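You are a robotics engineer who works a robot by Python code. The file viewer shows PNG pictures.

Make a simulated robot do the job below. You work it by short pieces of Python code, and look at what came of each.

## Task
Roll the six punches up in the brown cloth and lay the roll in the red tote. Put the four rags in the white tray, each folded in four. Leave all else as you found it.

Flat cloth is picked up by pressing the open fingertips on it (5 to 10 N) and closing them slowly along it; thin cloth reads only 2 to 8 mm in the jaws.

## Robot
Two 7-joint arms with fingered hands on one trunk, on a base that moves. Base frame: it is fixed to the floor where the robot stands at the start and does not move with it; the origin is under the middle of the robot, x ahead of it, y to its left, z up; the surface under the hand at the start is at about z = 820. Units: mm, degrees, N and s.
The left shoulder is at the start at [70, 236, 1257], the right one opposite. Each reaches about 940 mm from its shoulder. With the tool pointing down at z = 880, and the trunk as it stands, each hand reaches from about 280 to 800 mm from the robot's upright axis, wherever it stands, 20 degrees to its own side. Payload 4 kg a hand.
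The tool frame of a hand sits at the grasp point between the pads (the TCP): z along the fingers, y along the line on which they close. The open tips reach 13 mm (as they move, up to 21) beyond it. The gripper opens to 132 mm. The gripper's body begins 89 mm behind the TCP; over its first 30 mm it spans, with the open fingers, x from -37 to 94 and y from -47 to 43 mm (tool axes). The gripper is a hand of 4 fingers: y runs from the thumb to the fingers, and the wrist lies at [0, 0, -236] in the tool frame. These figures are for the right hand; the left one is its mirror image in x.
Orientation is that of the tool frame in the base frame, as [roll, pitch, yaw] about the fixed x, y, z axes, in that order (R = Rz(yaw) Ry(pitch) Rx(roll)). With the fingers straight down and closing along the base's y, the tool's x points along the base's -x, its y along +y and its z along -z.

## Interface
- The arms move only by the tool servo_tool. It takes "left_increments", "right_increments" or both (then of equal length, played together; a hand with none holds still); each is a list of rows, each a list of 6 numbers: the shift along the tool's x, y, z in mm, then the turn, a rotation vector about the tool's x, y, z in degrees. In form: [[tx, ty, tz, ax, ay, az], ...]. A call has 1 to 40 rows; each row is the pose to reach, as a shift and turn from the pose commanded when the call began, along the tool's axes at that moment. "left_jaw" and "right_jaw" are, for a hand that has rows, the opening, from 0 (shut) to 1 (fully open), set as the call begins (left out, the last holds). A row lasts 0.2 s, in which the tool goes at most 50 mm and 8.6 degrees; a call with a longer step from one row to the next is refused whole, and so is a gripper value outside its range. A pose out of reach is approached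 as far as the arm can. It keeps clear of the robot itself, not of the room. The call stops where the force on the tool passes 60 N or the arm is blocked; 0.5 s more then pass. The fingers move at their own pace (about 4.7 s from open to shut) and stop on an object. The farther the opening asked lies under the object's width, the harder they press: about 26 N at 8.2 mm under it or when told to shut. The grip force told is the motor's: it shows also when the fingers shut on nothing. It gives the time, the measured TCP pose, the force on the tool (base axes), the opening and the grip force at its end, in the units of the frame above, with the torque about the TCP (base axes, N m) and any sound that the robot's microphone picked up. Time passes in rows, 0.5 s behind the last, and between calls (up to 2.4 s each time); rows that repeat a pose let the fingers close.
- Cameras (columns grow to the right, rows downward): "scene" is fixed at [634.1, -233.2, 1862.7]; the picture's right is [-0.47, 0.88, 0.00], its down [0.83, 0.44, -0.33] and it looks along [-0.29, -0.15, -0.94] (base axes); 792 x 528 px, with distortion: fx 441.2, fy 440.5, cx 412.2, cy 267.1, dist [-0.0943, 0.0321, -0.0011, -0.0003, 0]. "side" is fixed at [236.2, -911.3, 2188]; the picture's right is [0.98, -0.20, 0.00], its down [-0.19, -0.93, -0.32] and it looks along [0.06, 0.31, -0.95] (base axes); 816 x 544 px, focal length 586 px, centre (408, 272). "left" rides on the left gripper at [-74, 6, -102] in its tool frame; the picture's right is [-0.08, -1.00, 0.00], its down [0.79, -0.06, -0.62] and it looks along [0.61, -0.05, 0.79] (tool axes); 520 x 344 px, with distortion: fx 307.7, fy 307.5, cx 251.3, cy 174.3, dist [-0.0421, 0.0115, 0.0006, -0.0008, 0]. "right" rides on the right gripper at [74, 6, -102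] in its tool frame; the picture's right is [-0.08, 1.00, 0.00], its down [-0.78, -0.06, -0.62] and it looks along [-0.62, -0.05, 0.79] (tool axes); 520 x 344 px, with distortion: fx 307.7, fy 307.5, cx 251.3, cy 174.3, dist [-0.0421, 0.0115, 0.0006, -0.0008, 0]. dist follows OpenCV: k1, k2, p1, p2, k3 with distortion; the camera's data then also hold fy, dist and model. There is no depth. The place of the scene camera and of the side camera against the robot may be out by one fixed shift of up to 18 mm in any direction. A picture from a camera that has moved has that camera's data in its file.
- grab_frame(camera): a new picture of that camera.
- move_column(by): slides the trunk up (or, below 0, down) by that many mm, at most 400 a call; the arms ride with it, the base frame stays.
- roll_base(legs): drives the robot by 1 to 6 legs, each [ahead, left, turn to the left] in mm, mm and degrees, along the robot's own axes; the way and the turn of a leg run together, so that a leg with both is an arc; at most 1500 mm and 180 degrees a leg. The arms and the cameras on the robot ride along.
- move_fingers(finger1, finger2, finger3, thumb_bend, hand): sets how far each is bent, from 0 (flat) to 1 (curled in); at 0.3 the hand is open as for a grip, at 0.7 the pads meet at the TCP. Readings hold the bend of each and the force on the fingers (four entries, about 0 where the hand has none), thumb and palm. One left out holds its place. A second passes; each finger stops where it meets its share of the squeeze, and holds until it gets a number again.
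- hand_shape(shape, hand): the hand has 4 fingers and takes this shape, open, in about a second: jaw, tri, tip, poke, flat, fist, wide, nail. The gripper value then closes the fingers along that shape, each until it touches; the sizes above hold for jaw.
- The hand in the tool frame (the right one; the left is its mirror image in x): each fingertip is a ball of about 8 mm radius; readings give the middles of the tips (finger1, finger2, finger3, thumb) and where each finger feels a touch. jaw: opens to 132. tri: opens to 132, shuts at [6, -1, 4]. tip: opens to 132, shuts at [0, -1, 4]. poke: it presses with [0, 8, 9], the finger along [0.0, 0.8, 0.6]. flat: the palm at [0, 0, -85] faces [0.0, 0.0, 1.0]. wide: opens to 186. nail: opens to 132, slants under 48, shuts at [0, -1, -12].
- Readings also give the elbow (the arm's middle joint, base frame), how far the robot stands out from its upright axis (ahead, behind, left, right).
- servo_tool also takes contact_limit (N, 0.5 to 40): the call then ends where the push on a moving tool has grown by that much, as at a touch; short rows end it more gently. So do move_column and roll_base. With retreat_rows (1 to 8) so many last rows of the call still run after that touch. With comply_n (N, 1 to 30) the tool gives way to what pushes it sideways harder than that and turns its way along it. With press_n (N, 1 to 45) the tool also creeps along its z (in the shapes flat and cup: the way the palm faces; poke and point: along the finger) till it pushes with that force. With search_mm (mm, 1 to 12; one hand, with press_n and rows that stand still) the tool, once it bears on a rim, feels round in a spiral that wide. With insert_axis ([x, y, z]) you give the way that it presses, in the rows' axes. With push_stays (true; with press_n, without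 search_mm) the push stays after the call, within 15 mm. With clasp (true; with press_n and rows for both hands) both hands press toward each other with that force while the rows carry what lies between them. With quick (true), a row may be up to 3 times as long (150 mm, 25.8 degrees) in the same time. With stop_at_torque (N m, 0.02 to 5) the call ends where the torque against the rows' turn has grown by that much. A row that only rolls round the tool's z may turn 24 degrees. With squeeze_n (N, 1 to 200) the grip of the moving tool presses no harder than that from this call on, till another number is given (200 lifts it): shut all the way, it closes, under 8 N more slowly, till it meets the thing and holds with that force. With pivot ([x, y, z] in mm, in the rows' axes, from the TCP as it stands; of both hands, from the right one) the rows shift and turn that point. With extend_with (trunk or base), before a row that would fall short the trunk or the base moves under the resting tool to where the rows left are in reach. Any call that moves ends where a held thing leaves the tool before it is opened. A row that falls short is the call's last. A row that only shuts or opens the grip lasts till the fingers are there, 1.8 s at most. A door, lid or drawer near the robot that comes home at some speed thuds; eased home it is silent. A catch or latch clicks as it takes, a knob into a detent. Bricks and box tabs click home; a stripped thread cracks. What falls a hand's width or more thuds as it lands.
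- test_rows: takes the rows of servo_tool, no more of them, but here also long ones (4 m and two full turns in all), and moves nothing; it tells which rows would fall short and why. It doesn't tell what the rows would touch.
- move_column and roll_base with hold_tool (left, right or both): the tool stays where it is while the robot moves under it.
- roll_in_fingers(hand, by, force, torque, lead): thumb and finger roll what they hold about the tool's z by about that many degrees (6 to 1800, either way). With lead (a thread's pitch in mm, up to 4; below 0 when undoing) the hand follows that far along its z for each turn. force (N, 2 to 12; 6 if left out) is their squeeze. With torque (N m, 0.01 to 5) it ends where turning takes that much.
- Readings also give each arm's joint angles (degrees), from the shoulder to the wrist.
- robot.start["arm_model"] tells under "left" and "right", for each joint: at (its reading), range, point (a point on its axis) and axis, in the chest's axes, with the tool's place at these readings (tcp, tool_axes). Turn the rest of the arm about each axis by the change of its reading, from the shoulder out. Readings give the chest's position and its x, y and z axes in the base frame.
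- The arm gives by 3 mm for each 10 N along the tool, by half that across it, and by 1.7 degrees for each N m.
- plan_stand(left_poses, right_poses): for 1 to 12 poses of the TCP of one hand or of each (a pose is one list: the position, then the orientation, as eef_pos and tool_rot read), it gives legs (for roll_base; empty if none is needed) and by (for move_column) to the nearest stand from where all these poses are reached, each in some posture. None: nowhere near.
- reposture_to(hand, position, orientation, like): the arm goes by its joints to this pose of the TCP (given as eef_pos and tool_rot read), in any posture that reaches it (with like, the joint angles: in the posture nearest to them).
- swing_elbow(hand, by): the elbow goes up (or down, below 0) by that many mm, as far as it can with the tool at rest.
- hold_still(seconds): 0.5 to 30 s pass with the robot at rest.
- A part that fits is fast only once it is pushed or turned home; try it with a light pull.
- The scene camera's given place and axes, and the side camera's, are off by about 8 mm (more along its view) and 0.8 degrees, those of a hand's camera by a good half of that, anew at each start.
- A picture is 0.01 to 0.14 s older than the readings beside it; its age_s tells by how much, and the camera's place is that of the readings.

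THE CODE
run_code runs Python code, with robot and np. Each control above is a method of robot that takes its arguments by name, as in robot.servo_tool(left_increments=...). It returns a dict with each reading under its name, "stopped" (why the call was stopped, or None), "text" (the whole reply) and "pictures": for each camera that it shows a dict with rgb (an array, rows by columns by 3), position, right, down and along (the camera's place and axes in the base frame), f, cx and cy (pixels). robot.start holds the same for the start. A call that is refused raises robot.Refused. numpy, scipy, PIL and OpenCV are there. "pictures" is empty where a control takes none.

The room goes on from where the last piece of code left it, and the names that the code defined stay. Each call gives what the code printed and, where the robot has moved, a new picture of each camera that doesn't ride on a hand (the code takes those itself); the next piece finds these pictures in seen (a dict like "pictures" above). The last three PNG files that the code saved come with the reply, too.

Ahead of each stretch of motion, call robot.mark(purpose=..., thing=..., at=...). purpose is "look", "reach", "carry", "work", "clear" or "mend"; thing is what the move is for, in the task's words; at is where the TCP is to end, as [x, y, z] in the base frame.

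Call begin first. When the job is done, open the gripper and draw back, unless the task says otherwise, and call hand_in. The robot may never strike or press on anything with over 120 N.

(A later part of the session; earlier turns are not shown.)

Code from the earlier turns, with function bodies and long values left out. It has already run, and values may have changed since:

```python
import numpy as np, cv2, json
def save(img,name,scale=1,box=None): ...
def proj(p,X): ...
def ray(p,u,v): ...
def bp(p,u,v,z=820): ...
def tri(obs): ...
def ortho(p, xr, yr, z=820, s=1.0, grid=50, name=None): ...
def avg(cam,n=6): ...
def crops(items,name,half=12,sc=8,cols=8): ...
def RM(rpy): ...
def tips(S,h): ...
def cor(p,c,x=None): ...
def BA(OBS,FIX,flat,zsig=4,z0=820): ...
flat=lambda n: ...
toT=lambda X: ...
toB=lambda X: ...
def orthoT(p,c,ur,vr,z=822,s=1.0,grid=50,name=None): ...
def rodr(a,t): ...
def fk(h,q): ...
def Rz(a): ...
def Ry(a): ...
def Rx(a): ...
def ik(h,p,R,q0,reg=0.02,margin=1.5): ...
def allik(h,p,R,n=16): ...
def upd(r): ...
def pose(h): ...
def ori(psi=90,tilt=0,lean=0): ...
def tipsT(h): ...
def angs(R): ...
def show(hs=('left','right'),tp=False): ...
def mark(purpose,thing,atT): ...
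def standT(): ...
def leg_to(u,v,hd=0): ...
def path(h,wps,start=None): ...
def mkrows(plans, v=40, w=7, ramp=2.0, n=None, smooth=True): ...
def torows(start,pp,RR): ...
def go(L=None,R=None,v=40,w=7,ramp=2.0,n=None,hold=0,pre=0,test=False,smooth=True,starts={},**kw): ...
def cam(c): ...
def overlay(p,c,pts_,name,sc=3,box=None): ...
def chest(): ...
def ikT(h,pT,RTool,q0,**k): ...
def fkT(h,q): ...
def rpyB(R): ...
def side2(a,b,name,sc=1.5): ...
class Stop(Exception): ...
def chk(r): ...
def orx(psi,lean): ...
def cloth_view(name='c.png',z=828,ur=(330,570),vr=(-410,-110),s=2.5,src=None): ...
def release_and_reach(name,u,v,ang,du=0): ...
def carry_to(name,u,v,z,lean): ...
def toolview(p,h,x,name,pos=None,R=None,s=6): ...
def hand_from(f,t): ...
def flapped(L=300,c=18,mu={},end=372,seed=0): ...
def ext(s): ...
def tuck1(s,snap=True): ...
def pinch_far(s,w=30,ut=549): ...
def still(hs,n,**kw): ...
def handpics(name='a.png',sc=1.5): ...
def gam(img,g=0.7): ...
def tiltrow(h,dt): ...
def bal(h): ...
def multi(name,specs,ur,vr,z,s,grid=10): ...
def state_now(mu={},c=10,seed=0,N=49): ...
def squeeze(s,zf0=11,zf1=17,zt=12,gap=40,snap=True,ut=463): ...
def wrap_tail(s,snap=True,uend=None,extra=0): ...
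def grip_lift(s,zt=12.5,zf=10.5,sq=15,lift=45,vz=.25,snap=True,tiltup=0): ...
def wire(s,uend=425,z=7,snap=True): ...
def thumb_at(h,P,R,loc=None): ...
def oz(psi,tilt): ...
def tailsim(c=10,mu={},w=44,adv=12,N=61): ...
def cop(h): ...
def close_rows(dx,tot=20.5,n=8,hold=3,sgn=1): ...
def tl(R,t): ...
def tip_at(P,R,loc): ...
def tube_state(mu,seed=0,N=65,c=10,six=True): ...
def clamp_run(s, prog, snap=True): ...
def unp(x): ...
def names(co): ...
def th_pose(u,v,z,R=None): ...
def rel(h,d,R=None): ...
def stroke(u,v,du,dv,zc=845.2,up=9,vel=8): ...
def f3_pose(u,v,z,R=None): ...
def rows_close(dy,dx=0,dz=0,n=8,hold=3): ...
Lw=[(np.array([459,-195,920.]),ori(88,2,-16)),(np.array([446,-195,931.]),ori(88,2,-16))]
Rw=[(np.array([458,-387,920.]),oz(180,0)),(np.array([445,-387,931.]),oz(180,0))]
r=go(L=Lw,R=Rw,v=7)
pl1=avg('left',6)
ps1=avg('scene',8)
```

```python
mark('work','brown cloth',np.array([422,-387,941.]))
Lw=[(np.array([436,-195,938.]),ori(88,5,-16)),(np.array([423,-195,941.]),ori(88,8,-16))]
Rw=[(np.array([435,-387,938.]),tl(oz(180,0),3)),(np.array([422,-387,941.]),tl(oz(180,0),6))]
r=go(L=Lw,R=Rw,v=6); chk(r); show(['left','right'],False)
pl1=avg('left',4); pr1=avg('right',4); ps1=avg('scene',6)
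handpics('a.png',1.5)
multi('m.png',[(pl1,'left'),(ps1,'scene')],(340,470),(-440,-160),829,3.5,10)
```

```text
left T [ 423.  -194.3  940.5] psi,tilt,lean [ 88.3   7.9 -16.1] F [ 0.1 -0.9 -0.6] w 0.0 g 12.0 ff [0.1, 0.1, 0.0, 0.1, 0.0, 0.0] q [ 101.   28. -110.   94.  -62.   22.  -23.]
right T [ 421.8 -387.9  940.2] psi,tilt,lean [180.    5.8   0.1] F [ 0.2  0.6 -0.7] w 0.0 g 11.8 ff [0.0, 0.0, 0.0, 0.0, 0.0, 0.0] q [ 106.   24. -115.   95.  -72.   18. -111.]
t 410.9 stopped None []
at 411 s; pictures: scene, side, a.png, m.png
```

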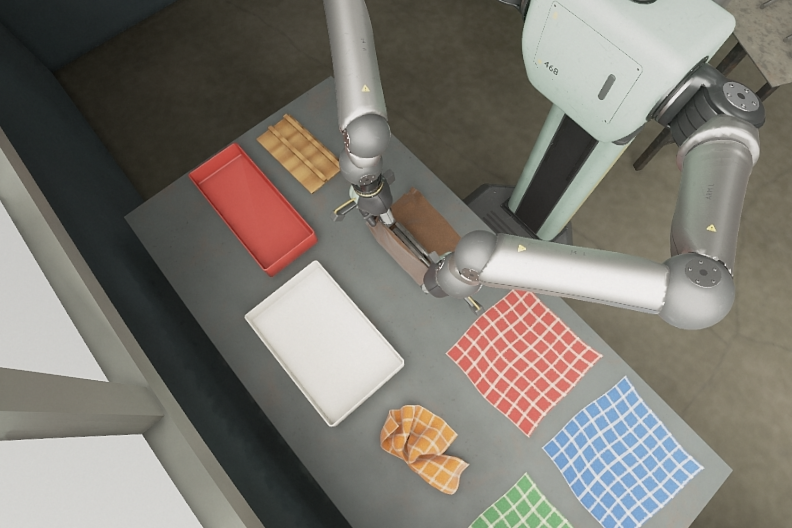

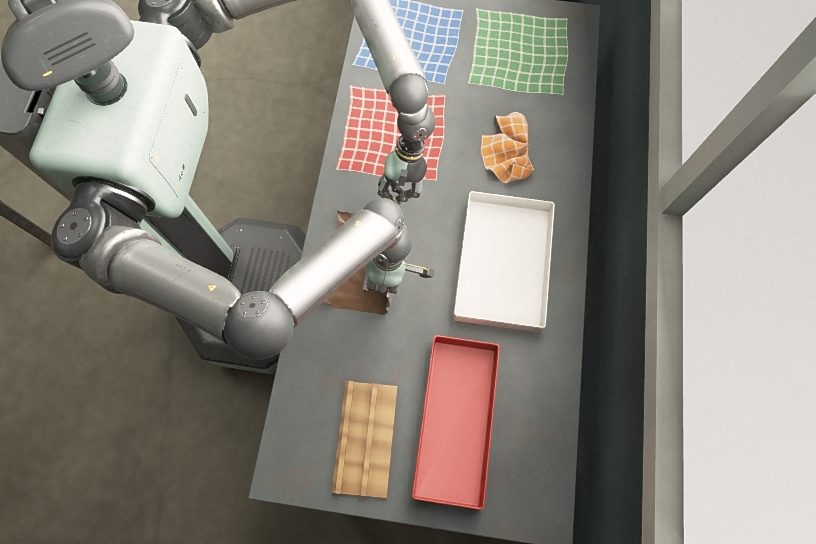

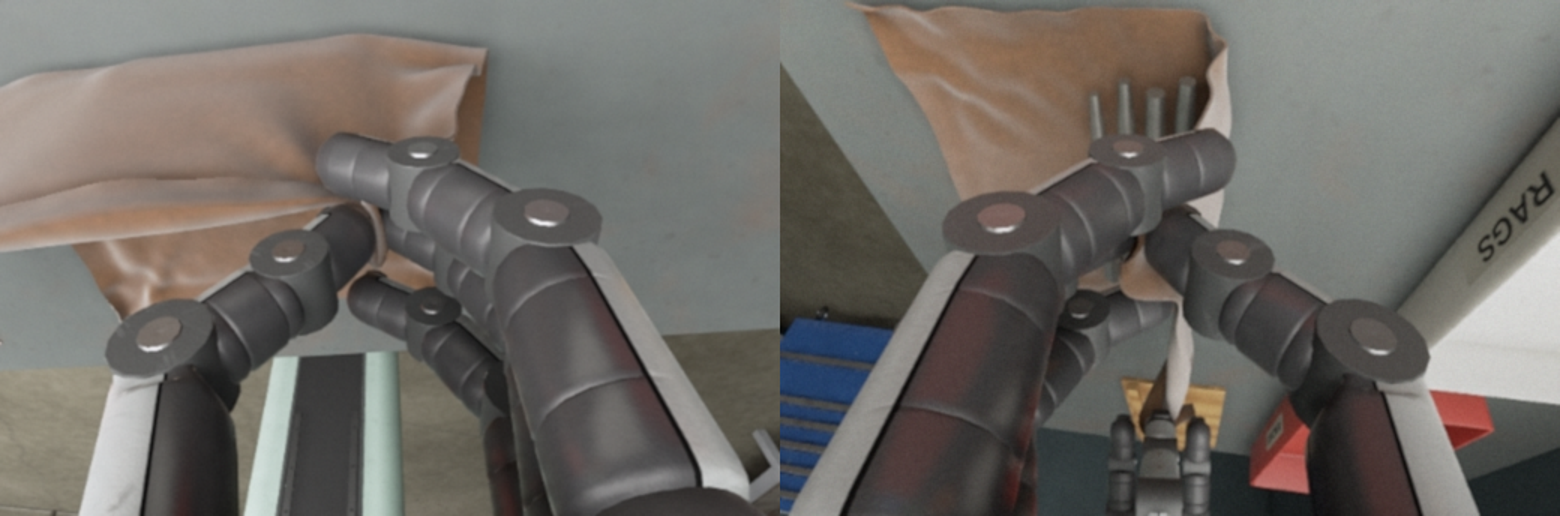

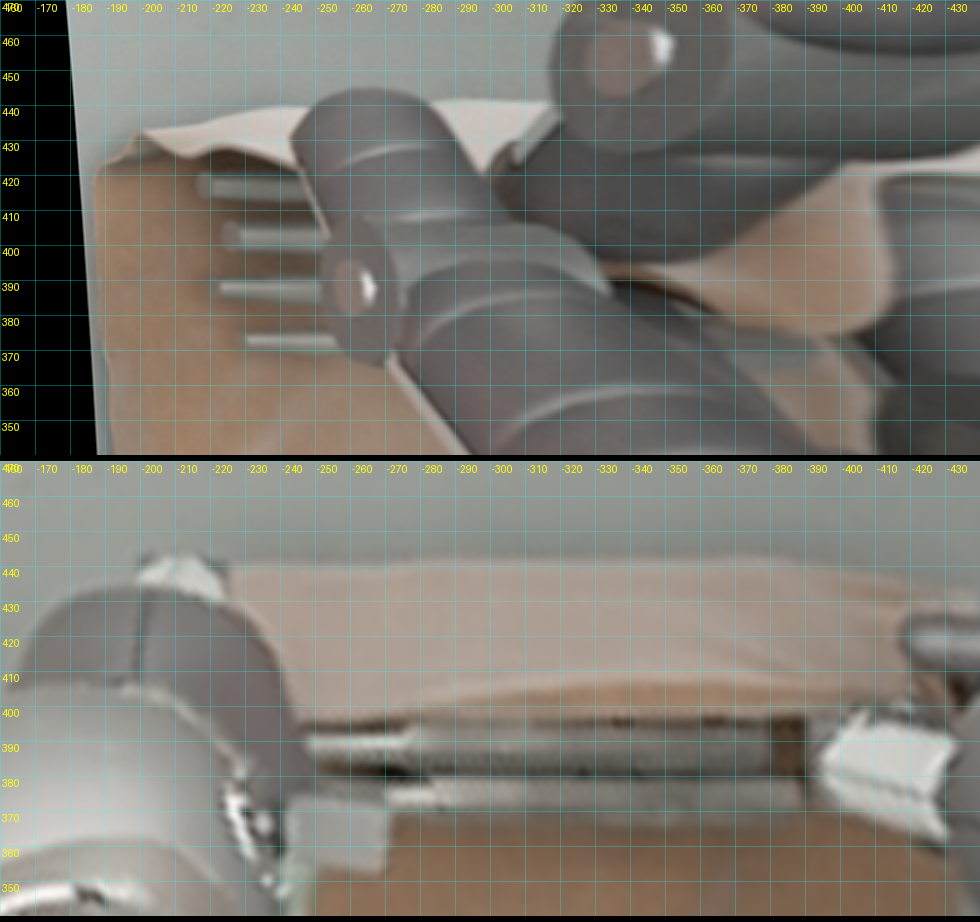

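```python
mark('work','brown cloth',np.array([372,-392,852.]))
Lw=[(np.array([386,-194,925.]),ori(88,14,-16)),(np.array([355,-193,889.]),ori(88,22,-15))]
Rw=[(np.array([385,-388,925.]),tl(oz(180,0),12)),(np.array([354,-389,889.]),tl(oz(180,0),18))]
r=go(L=Lw,R=Rw,v=14); chk(r); show(['left','right'],False)
pl1=avg('left',4); pr1=avg('right',4); ps1=avg('scene',6)
handpics('a.png',1.5)
multi('m.png',[(pl1,'left'),(ps1,'scene')],(320,470),(-440,-160),829,3.2,10)
```

```text
left T [ 354.7 -193.4  889.9] psi,tilt,lean [ 88.   22.2 -14.9] F [ 0.3 -0.6  0.2] w 0.0 g 11.5 ff [0.0, 0.0, 0.1, 0.0, 0.0, 0.0] q [  96.   24. -114.   92.  -63.   30.  -25.]
right T [ 353.8 -387.8  889.5] psi,tilt,lean [179.9  17.9   0. ] F [0.6 0.7 0.1] w 0.0 g 12.2 ff [0.1, 0.0, 0.0, 0.0, 0.1, 0.0] q [ 102.   22. -120.   97.  -69.   25. -109.]
t 414.4 stopped None []
at 414 s; pictures: scene, side, a.png, m.png
```

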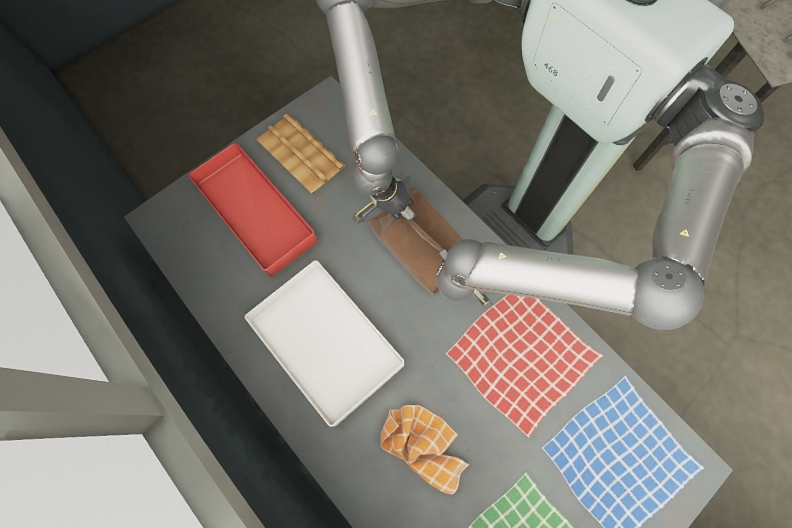

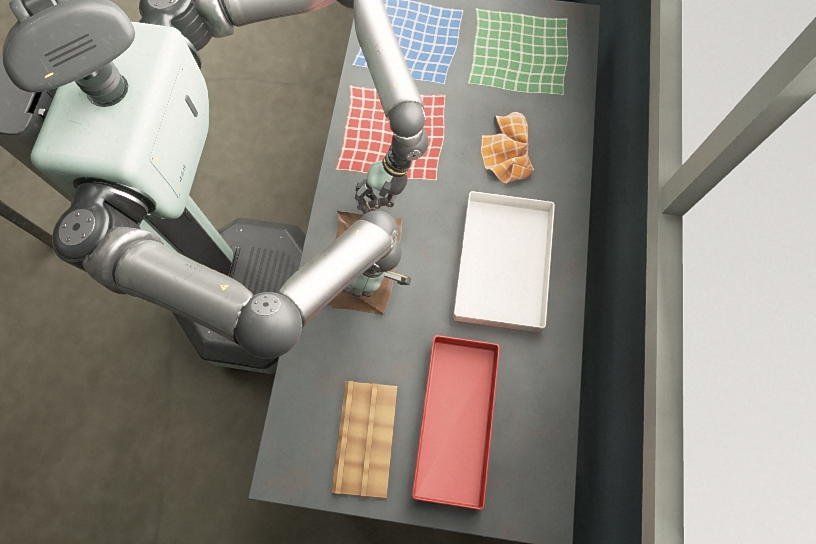

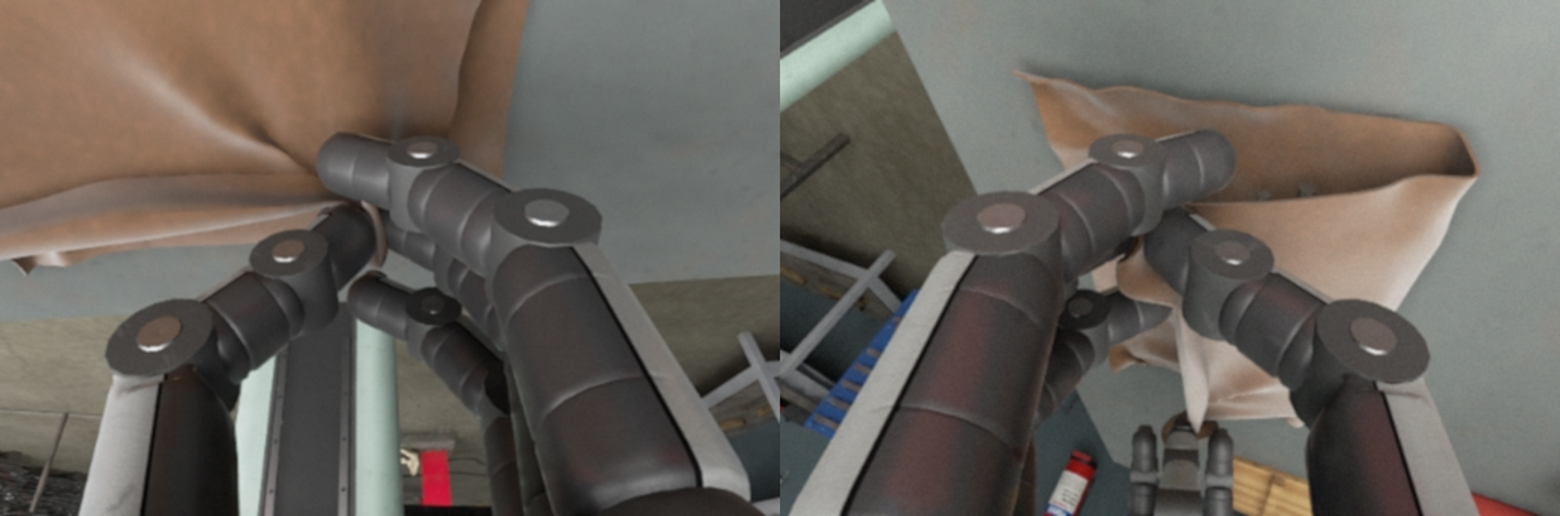

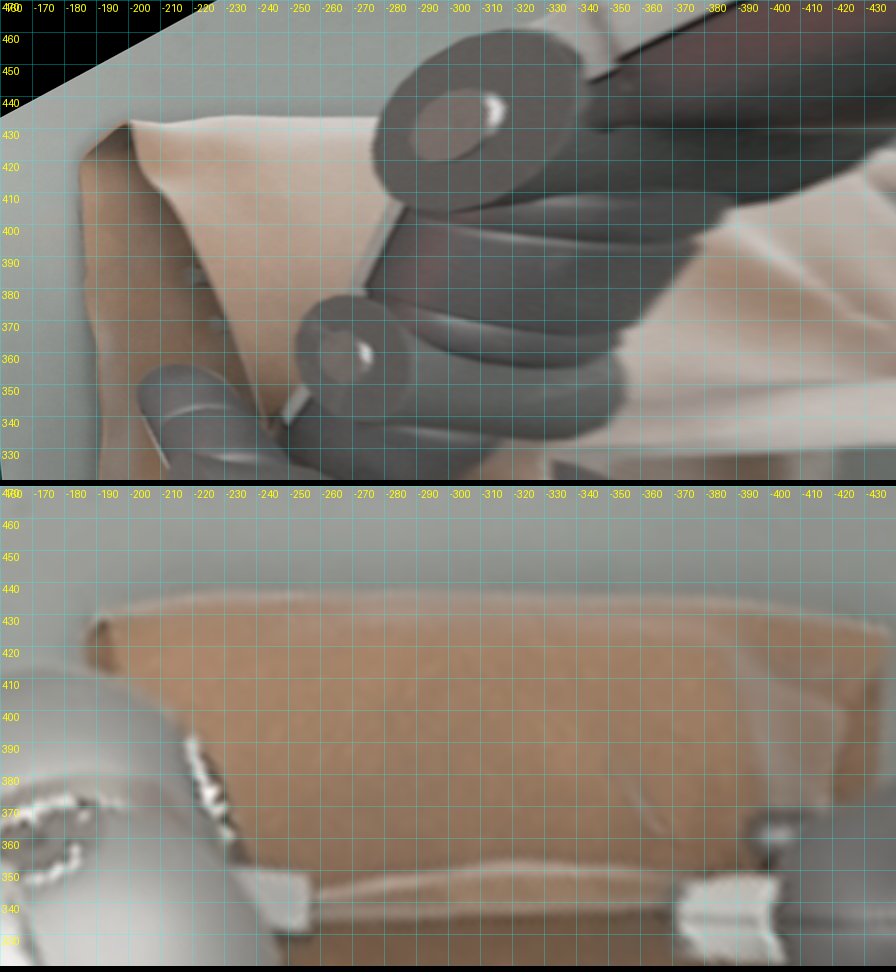

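```python
Lw=[(np.array([355,-191,866.]),ori(88,22,-15)),(np.array([366,-188,846.]),ori(88,18,-10))]
Rw=[(np.array([358,-391,869.]),tl(oz(180,0),16)),(np.array([375,-396,852.]),tl(oz(180,0),10))]
r=go(L=Lw,R=Rw,v=12); chk(r); show(['left','right'],True)
pl1=avg('left',4); pr1=avg('right',4); ps1=avg('scene',6)
handpics('a.png',1.5)
multi('m.png',[(pl1,'left'),(ps1,'scene')],(320,470),(-440,-160),835,3.2,10)
```

```text
left T [ 366.2 -189.8  845.8] psi,tilt,lean [ 87.7  18.1 -10.3] F [ 0.1 -5.4  0.2] w 0.0 g 12.0 ff [0.0, 0.0, 0.0, 0.0, 0.0, 0.1] q [  93.   21. -116.   90.  -62.   23.  -24.]
   tips [[-23.4, -5.6, 2.5], [0.1, 16.2, 6.5], [23.8, 6.3, 3.4], [-0.2, -0.6, 1.7]] bend [0.75, 0.65, 0.72, 0.7] T [[371.7, -167.8, 837.3], [348.8, -189.4, 844.6], [358.3, -213.1, 849.0], [366.3, -189.9, 844.0]]
right T [ 374.4 -394.1  852.8] psi,tilt,lean [-179.6   10.2    0.1] F [-0.5  5.5  0.5] w 0.0 g 12.2 ff [0.0, 0.0, 0.1, 0.1, 0.0, 0.0] q [  99.   24. -122.   98.  -64.   14. -108.]
   tips [[22.8, -6.0, 1.8], [0.0, 7.3, 7.6], [-22.8, -3.9, 3.2], [-0.3, -10.7, 3.5]] bend [0.76, 0.7, 0.75, 0.68] T [[396.5, -387.9, 847.0], [373.1, -401.3, 845.3], [351.4, -390.3, 853.7], [373.4, -383.4, 849.4]]
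t 416.3 stopped None []
at 416 s; pictures: scene, side, a.png, m.png
```

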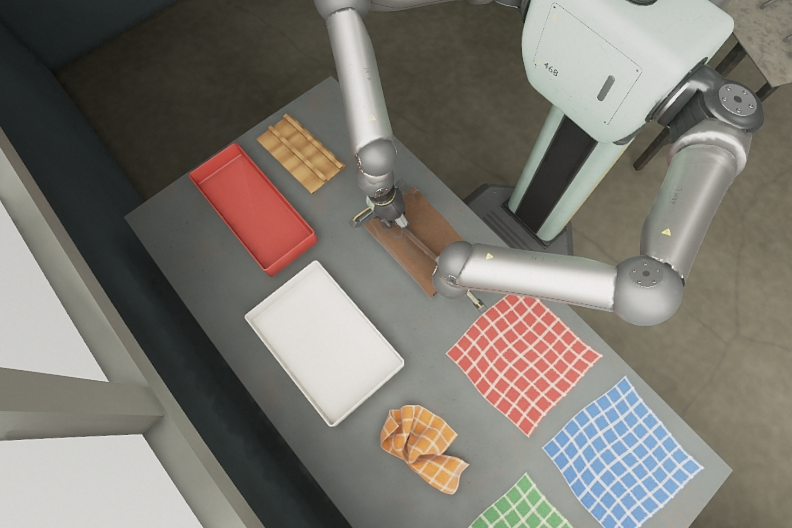

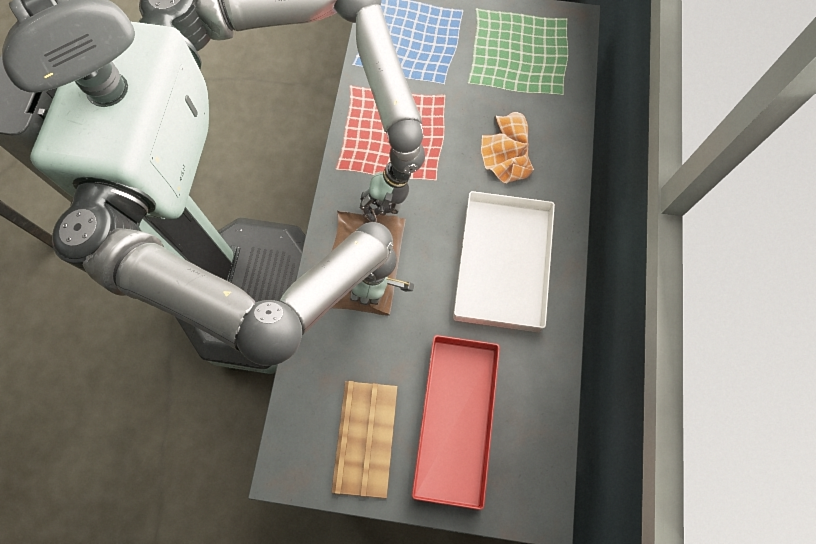

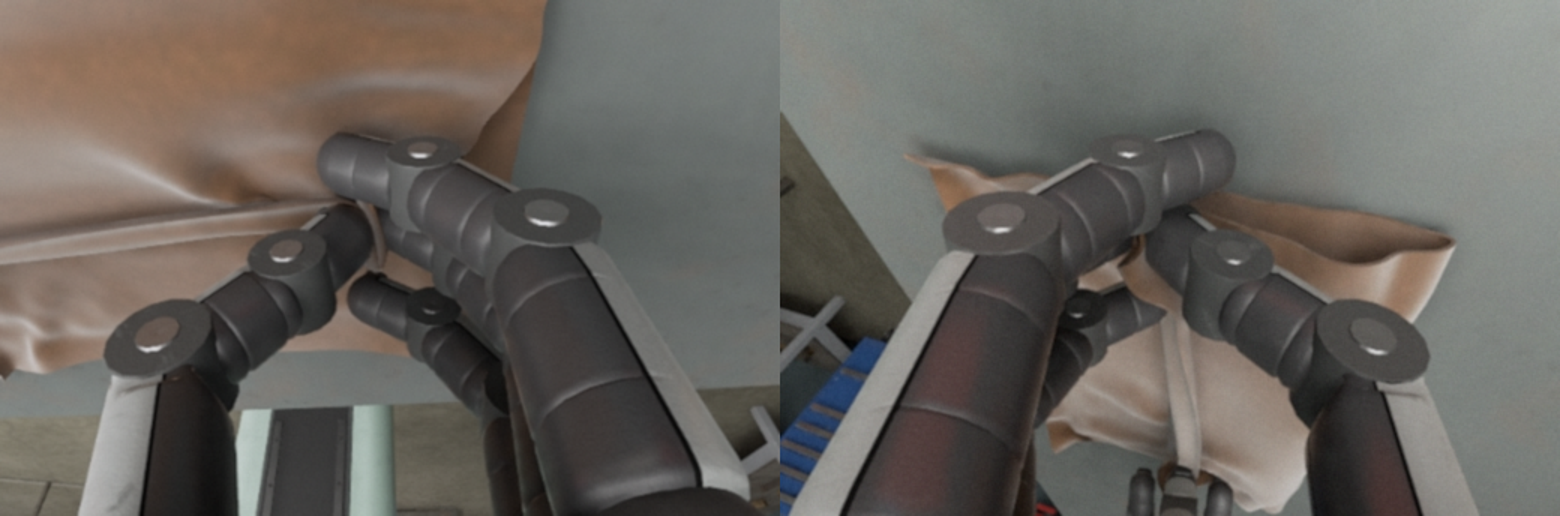

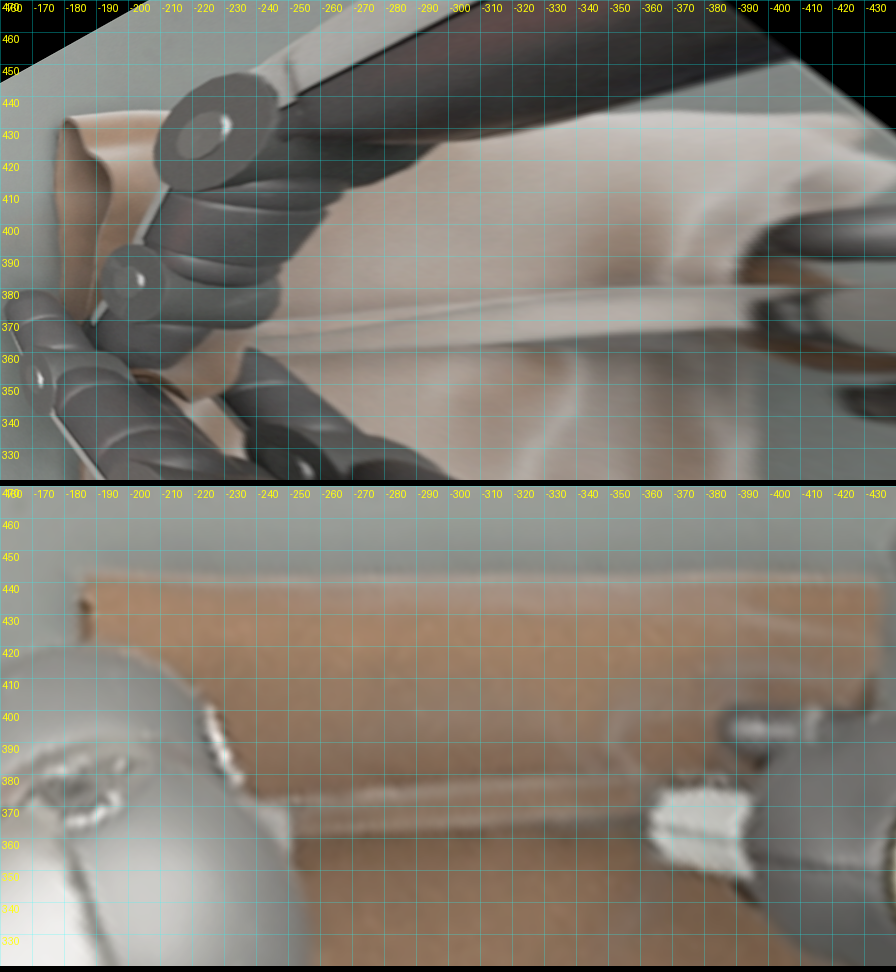

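```python
pl,Rl_=pose('left'); pr_,Rr_=pose('right')
mark('clear','brown cloth',np.array([268,-405,868.]))
Lw=[(pl+np.array([-8,0,1]),Rl_),(pl+np.array([-18,2,4]),Rl_),(pl+np.array([-26,4,26]),ori(80,12,-6))]
Rw=[(pr_+np.array([0,-7,0]),Rr_),(pr_+np.array([-2,-18,1]),Rr_),(pr_+np.array([-10,-22,22]),tl(oz(180,0),6))]
r=go(L=Lw,R=Rw,n=9,left_jaw=0.32,right_jaw=0.32,squeeze_n=9); print(r['stopped'])
mark('reach','brown cloth',np.array([268,-405,868.]))
Lw=[(np.array([312,-205,880.]),ori(42,4,0)),(np.array([281,-234,866.]),oz(0,0))]
Rw=[(np.array([315,-412,880.]),tl(oz(180,0),2)),(np.array([268,-405,866.]),oz(180,0))]
r=go(L=Lw,R=Rw,v=22,w=8); chk(r); show(['left','right'],True)
pl1=avg('left',3); pr1=avg('right',3); ps1=avg('scene',4); pd1=avg('side',4)
multi('m.png',[(pl1,'left'),(pr1,'right')],(225,345),(-470,-170),823,3.2,10)
multi('b.png',[(ps1,'scene'),(pd1,'side')],(230,470),(-470,-160),830,2.4,20)
```

```text
None
left T [ 279.9 -233.5  866.2] psi,tilt,lean [-0.1  0.  -0.1] F [ 0.1 -0.4  0.2] w 42.2 g 0.0 ff [0.0, 0.0, 0.1, 0.0, 0.1, 0.1] q [ 104.    9. -121.  118.  -58.   -1.  -75.]
   tips [[-23.2, 28.9, 5.3], [0.1, 28.8, 5.1], [22.7, 29.4, 5.0], [0.7, -30.0, 4.6]] bend [0.57, 0.57, 0.57, 0.57] T [[303.2, -204.6, 860.8], [279.9, -204.7, 861.0], [257.3, -204.0, 861.1], [279.2, -263.5, 861.7]]
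right T [ 267.3 -405.4  865.2] psi,tilt,lean [-179.8   -0.3    0.2] F [-0.1  0.4  0.1] w 42.2 g 0.0 ff [0.0, 0.0, 0.1, 0.0, 0.0, 0.0] q [ 102.   32. -122.  130.  -64.   -8.  -88.]
   tips [[22.8, 29.2, 5.1], [-0.4, 28.6, 5.0], [-23.1, 29.5, 4.2], [-0.3, -31.2, 3.4]] bend [0.57, 0.57, 0.57, 0.57] T [[290.3, -434.5, 860.1], [267.1, -434.0, 860.1], [244.4, -435.0, 860.8], [266.9, -374.2, 861.9]]
t 421.8 stopped None []
at 422 s; pictures: scene, side, m.png, b.png
```

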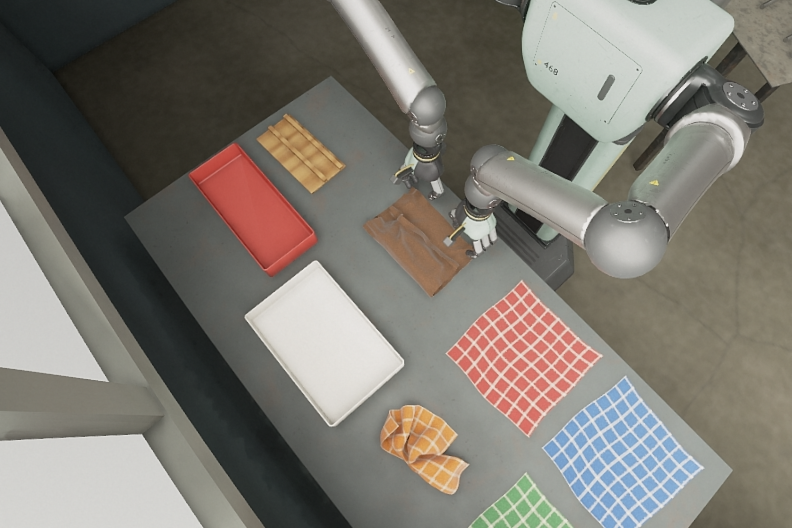

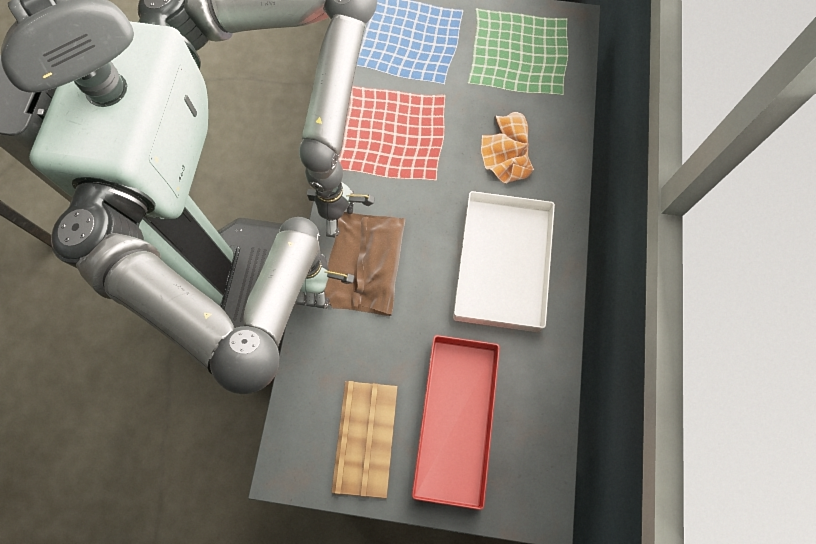

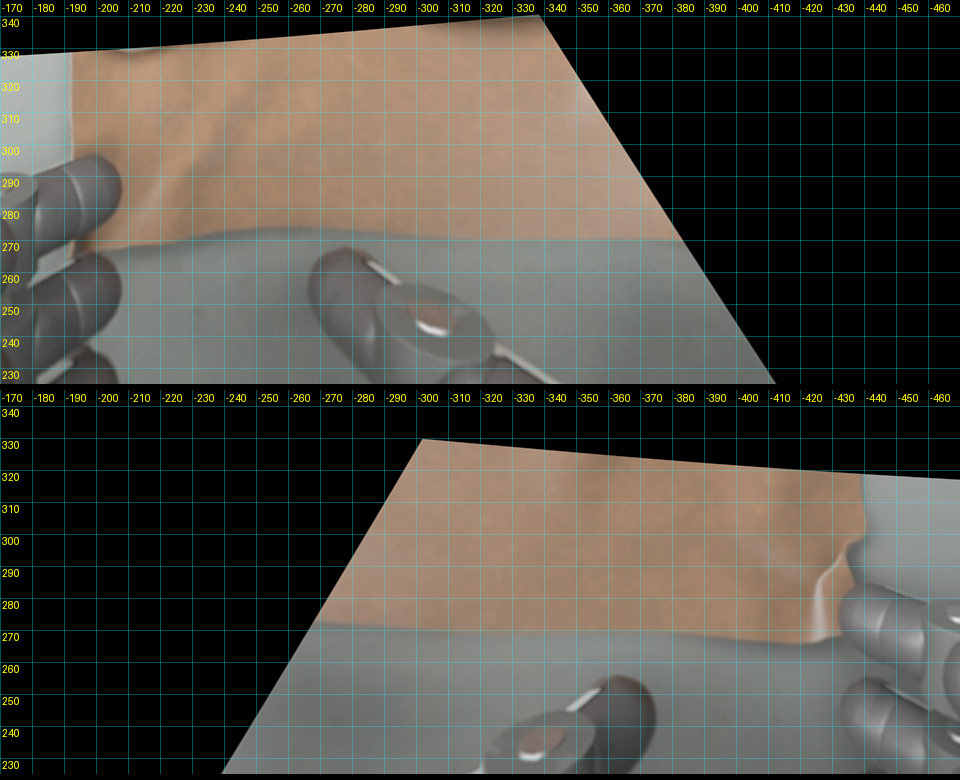

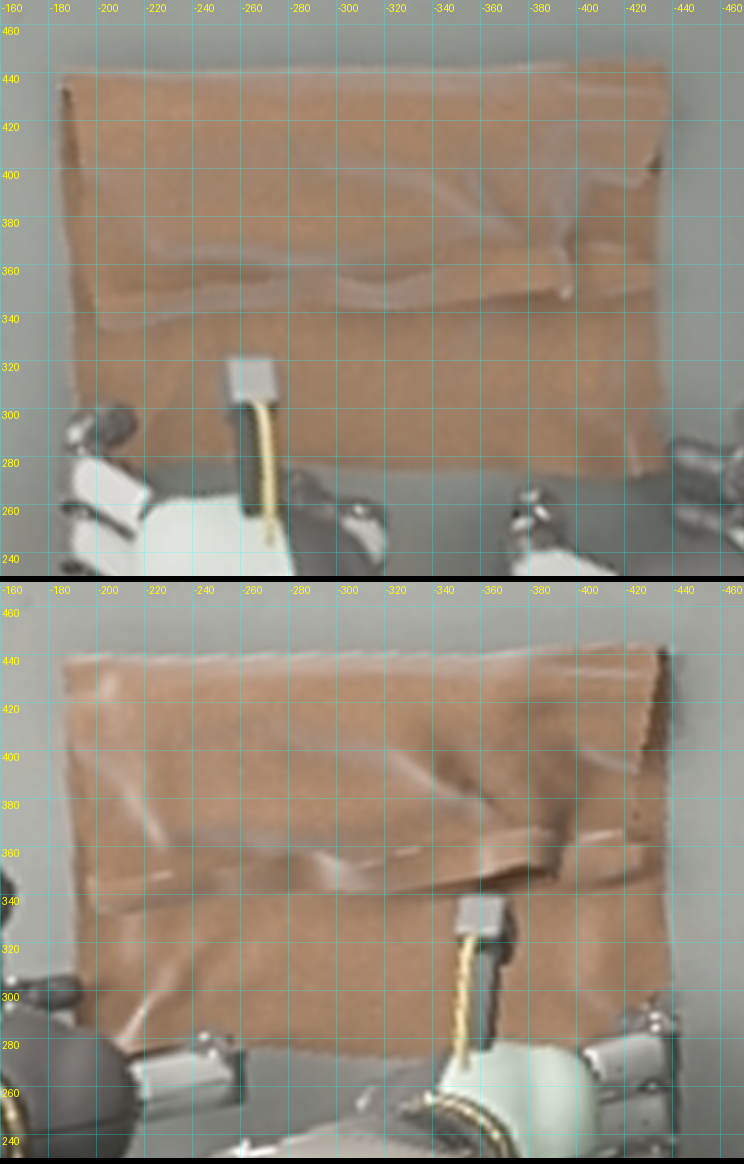

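```python
mark('reach','brown cloth',np.array([280,-399,835.]))
r=go(L=[(np.array([284,-230.5,833.5]),oz(0,0.5))],R=[(np.array([280,-399,835.5]),oz(180,0.8))],n=5); chk(r)
r=still(['left','right'],4,press_n=9); chk(r); show(['left','right'],True); print(cop('left'),cop('right'))
handpics('a.png',1.5);
```

```text
left T [ 284.8 -231.1  832.7] psi,tilt,lean [-0.2 -0.2  0.4] F [-0.7  0.2 10.4] w 42.8 g 0.0 ff [0.0, 0.0, 0.0, 0.1, 0.0, 0.1] q [ 101.    8. -124.  114.  -56.   -3.  -78.]
   tips [[-23.2, 28.9, 5.3], [0.1, 28.8, 5.1], [22.7, 29.4, 5.0], [0.1, -29.7, 2.5]] bend [0.57, 0.57, 0.57, 0.57] T [[308.1, -202.2, 827.7], [284.8, -202.2, 827.8], [262.2, -201.6, 827.8], [284.6, -260.8, 830.0]]
right T [ 280.1 -398.8  834.8] psi,tilt,lean [179.9   0.   -0.4] F [-0.9  0.2  8.3] w 41.8 g 0.1 ff [0.0, 0.0, 0.1, 0.0, 0.0, 0.1] q [  98.   30. -123.  124.  -62.  -10.  -90.]
   tips [[22.8, 29.2, 5.1], [-0.4, 28.6, 5.0], [-23.1, 29.5, 4.2], [0.6, -29.6, 3.2]] bend [0.57, 0.57, 0.57, 0.57] T [[302.9, -428.1, 829.9], [279.7, -427.4, 830.0], [257.0, -428.3, 830.8], [280.8, -369.2, 831.4]]
t 424.3 stopped None []
[ -6.9 -11.4] [  8.  -13.7]
at 424 s; pictures: scene, side, a.png
```

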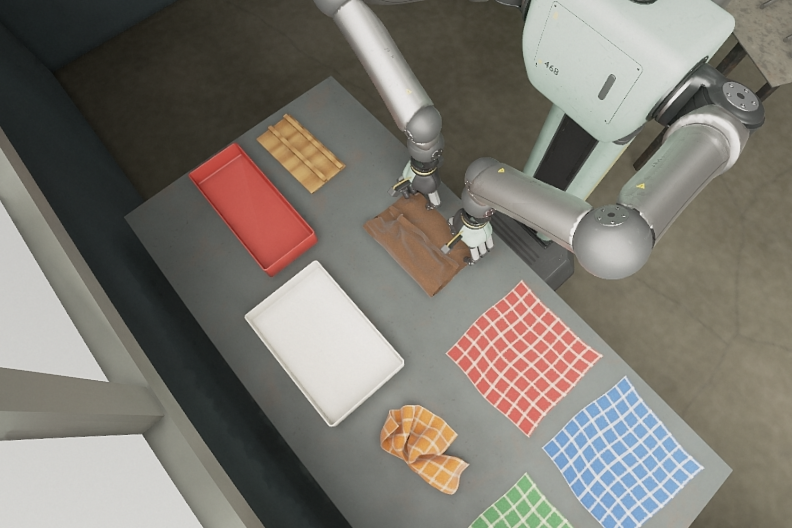

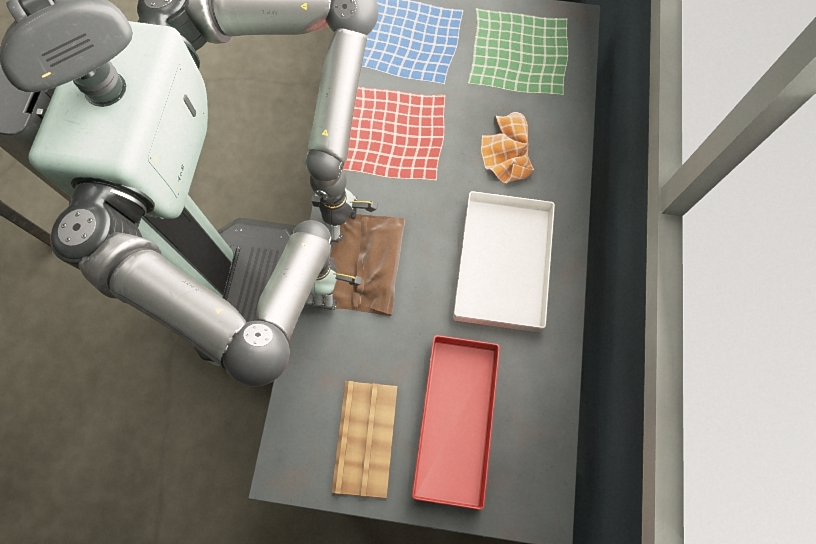

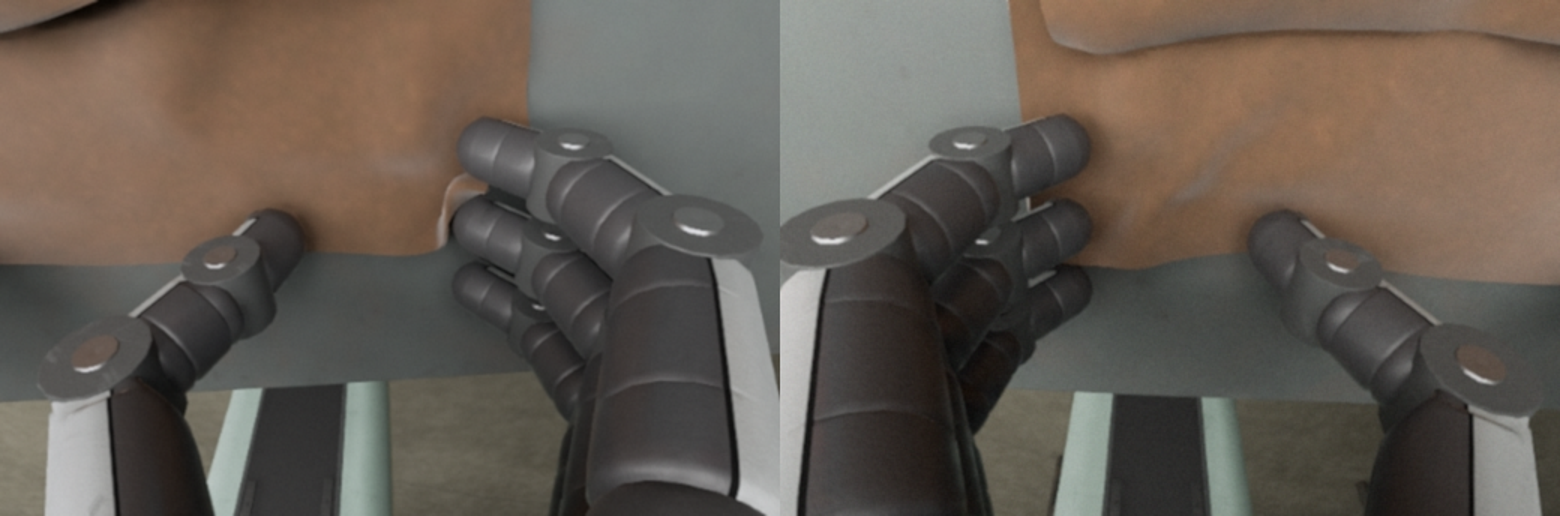

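```python
mark('work','brown cloth',np.array([372,-386,922.]))
r=robot.servo_tool(left_increments=rows_close(-13,0.6),right_increments=rows_close(-13,0.6),left_jaw=0.0,right_jaw=0.0,press_n=9,squeeze_n=9); upd(r); chk(r); show(['left','right'],True)
def gap(h):
    t_=tipsT(h); return round(float(np.linalg.norm(np.array(t_[1])-np.array(t_[3]))),1)
print(gap('left'),gap('right'))
handpics('a.png',1.5);
```

```text
left T [ 284.6 -244.4  833.2] psi,tilt,lean [-0.1 -0.1 -0.4] F [ 0.  -2.1  6.6] w 1.4 g 8.9 ff [0.0, 0.0, 0.0, 0.0, 0.1, 0.0] q [ 100.    6. -124.  113.  -56.   -3.  -77.]
   tips [[-22.6, 0.7, 5.4], [0.1, 4.0, 5.5], [23.0, -0.3, 4.7], [-0.4, -17.5, 2.7]] bend [0.73, 0.72, 0.73, 0.65] T [[307.2, -243.8, 827.8], [284.5, -240.5, 827.7], [261.6, -244.7, 828.5], [285.0, -262.0, 830.6]]
right T [ 280.8 -385.7  834.7] psi,tilt,lean [179.7  -0.1  -0. ] F [0.2 1.2 9.4] w 1.7 g 8.9 ff [0.0, 4.7, 0.0, 0.0, 0.0, 0.0] q [  97.   28. -122.  123.  -62.  -10.  -89.]
   tips [[22.7, 0.9, 4.1], [-0.4, 2.2, 5.7], [-22.6, -2.3, 3.6], [0.0, -16.9, 3.2]] bend [0.73, 0.72, 0.74, 0.65] T [[303.5, -386.7, 830.6], [280.4, -387.9, 829.0], [258.3, -383.2, 831.1], [280.9, -368.8, 831.5]]
t 427.0 stopped None []
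21.7 19.3
at 427 s; pictures: scene, side, a.png
```

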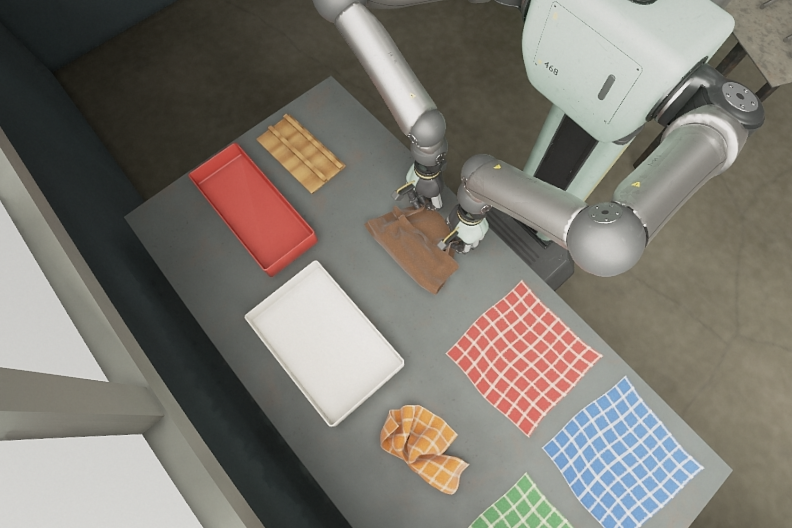

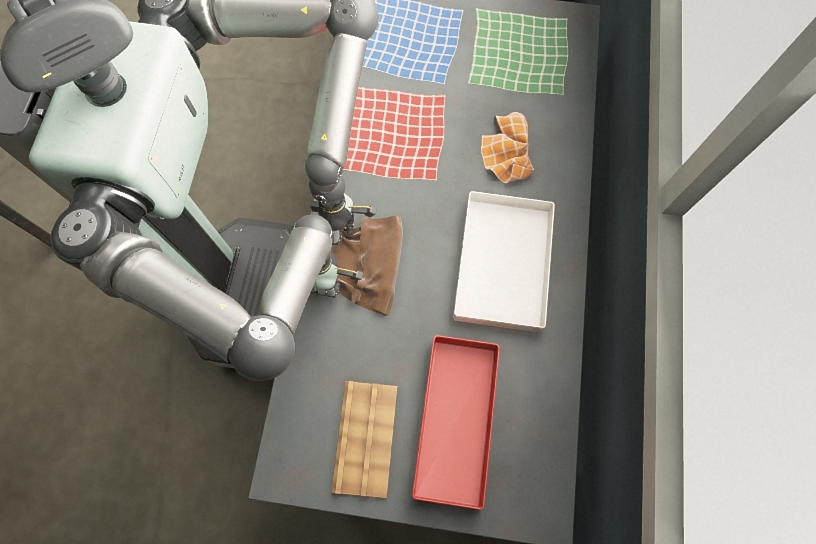

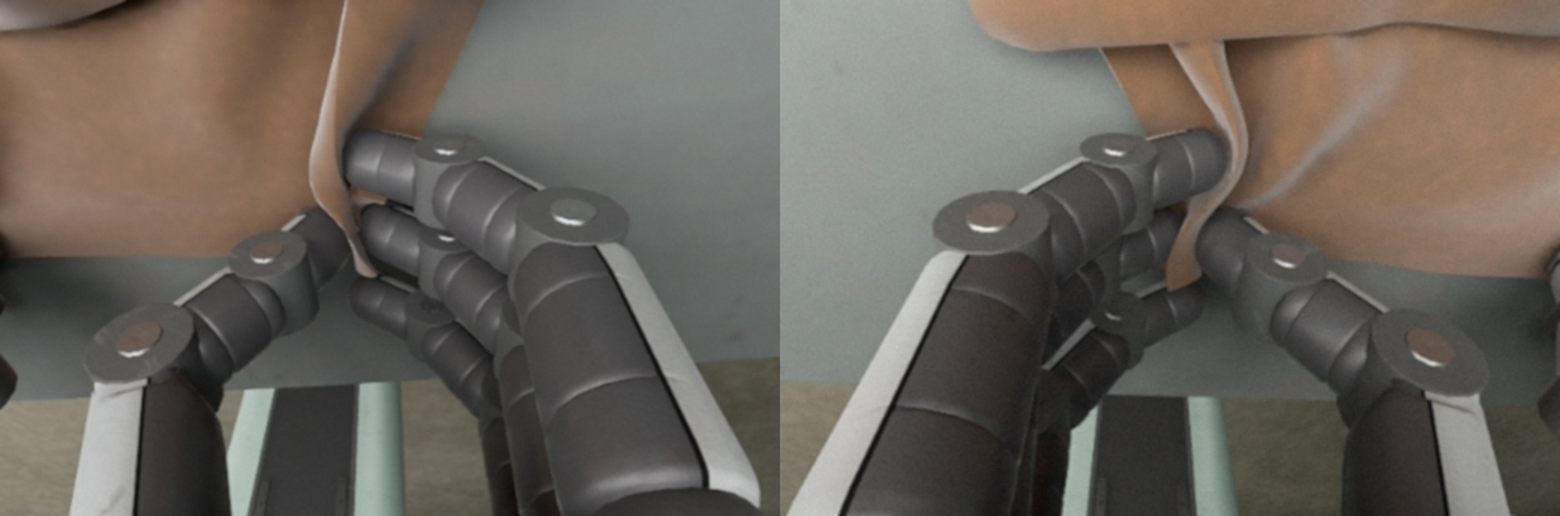

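```python
def LR(u,z,t,vl=-244,vr=-386,dl=2):
    return (np.array([u+dl,vl,z],float),tl(oz(0,0),t)),(np.array([u,vr,z],float),tl(oz(180,0),t))
pts=[LR(284,850,1),LR(305,878,5),LR(335,899,9),LR(358,910,10),LR(376,926,10)]
r=go(L=[a for a,b in pts],R=[b for a,b in pts],v=14,squeeze_n=12); chk(r); show(['left','right'],False); print(gap('left'),gap('right'))
handpics('a.png',1.5)
cloth_view('c.png',830,(300,500),(-460,-160),2.2)
```

```text
left T [ 377.6 -244.   923.4] psi,tilt,lean [-0.1 10.   0.3] F [-0.2 -0.7 -0.5] w 0.0 g 11.9 ff [0.1, 0.0, 0.0, 0.0, 0.1, 0.0] q [ 108.    7. -120.   93.  -62.   26.  -95.]
right T [ 375.4 -385.9  922.9] psi,tilt,lean [-179.8   10.1   -0.4] F [-0.4  0.7 -0.1] w 0.0 g 12.0 ff [0.0, 0.0, 0.0, 0.0, 0.0, 0.1] q [ 106.   24. -117.  101.  -70.   19. -106.]
t 430.3 stopped None []
18.5 18.5
at 430 s; pictures: scene, side, a.png, c.png
```

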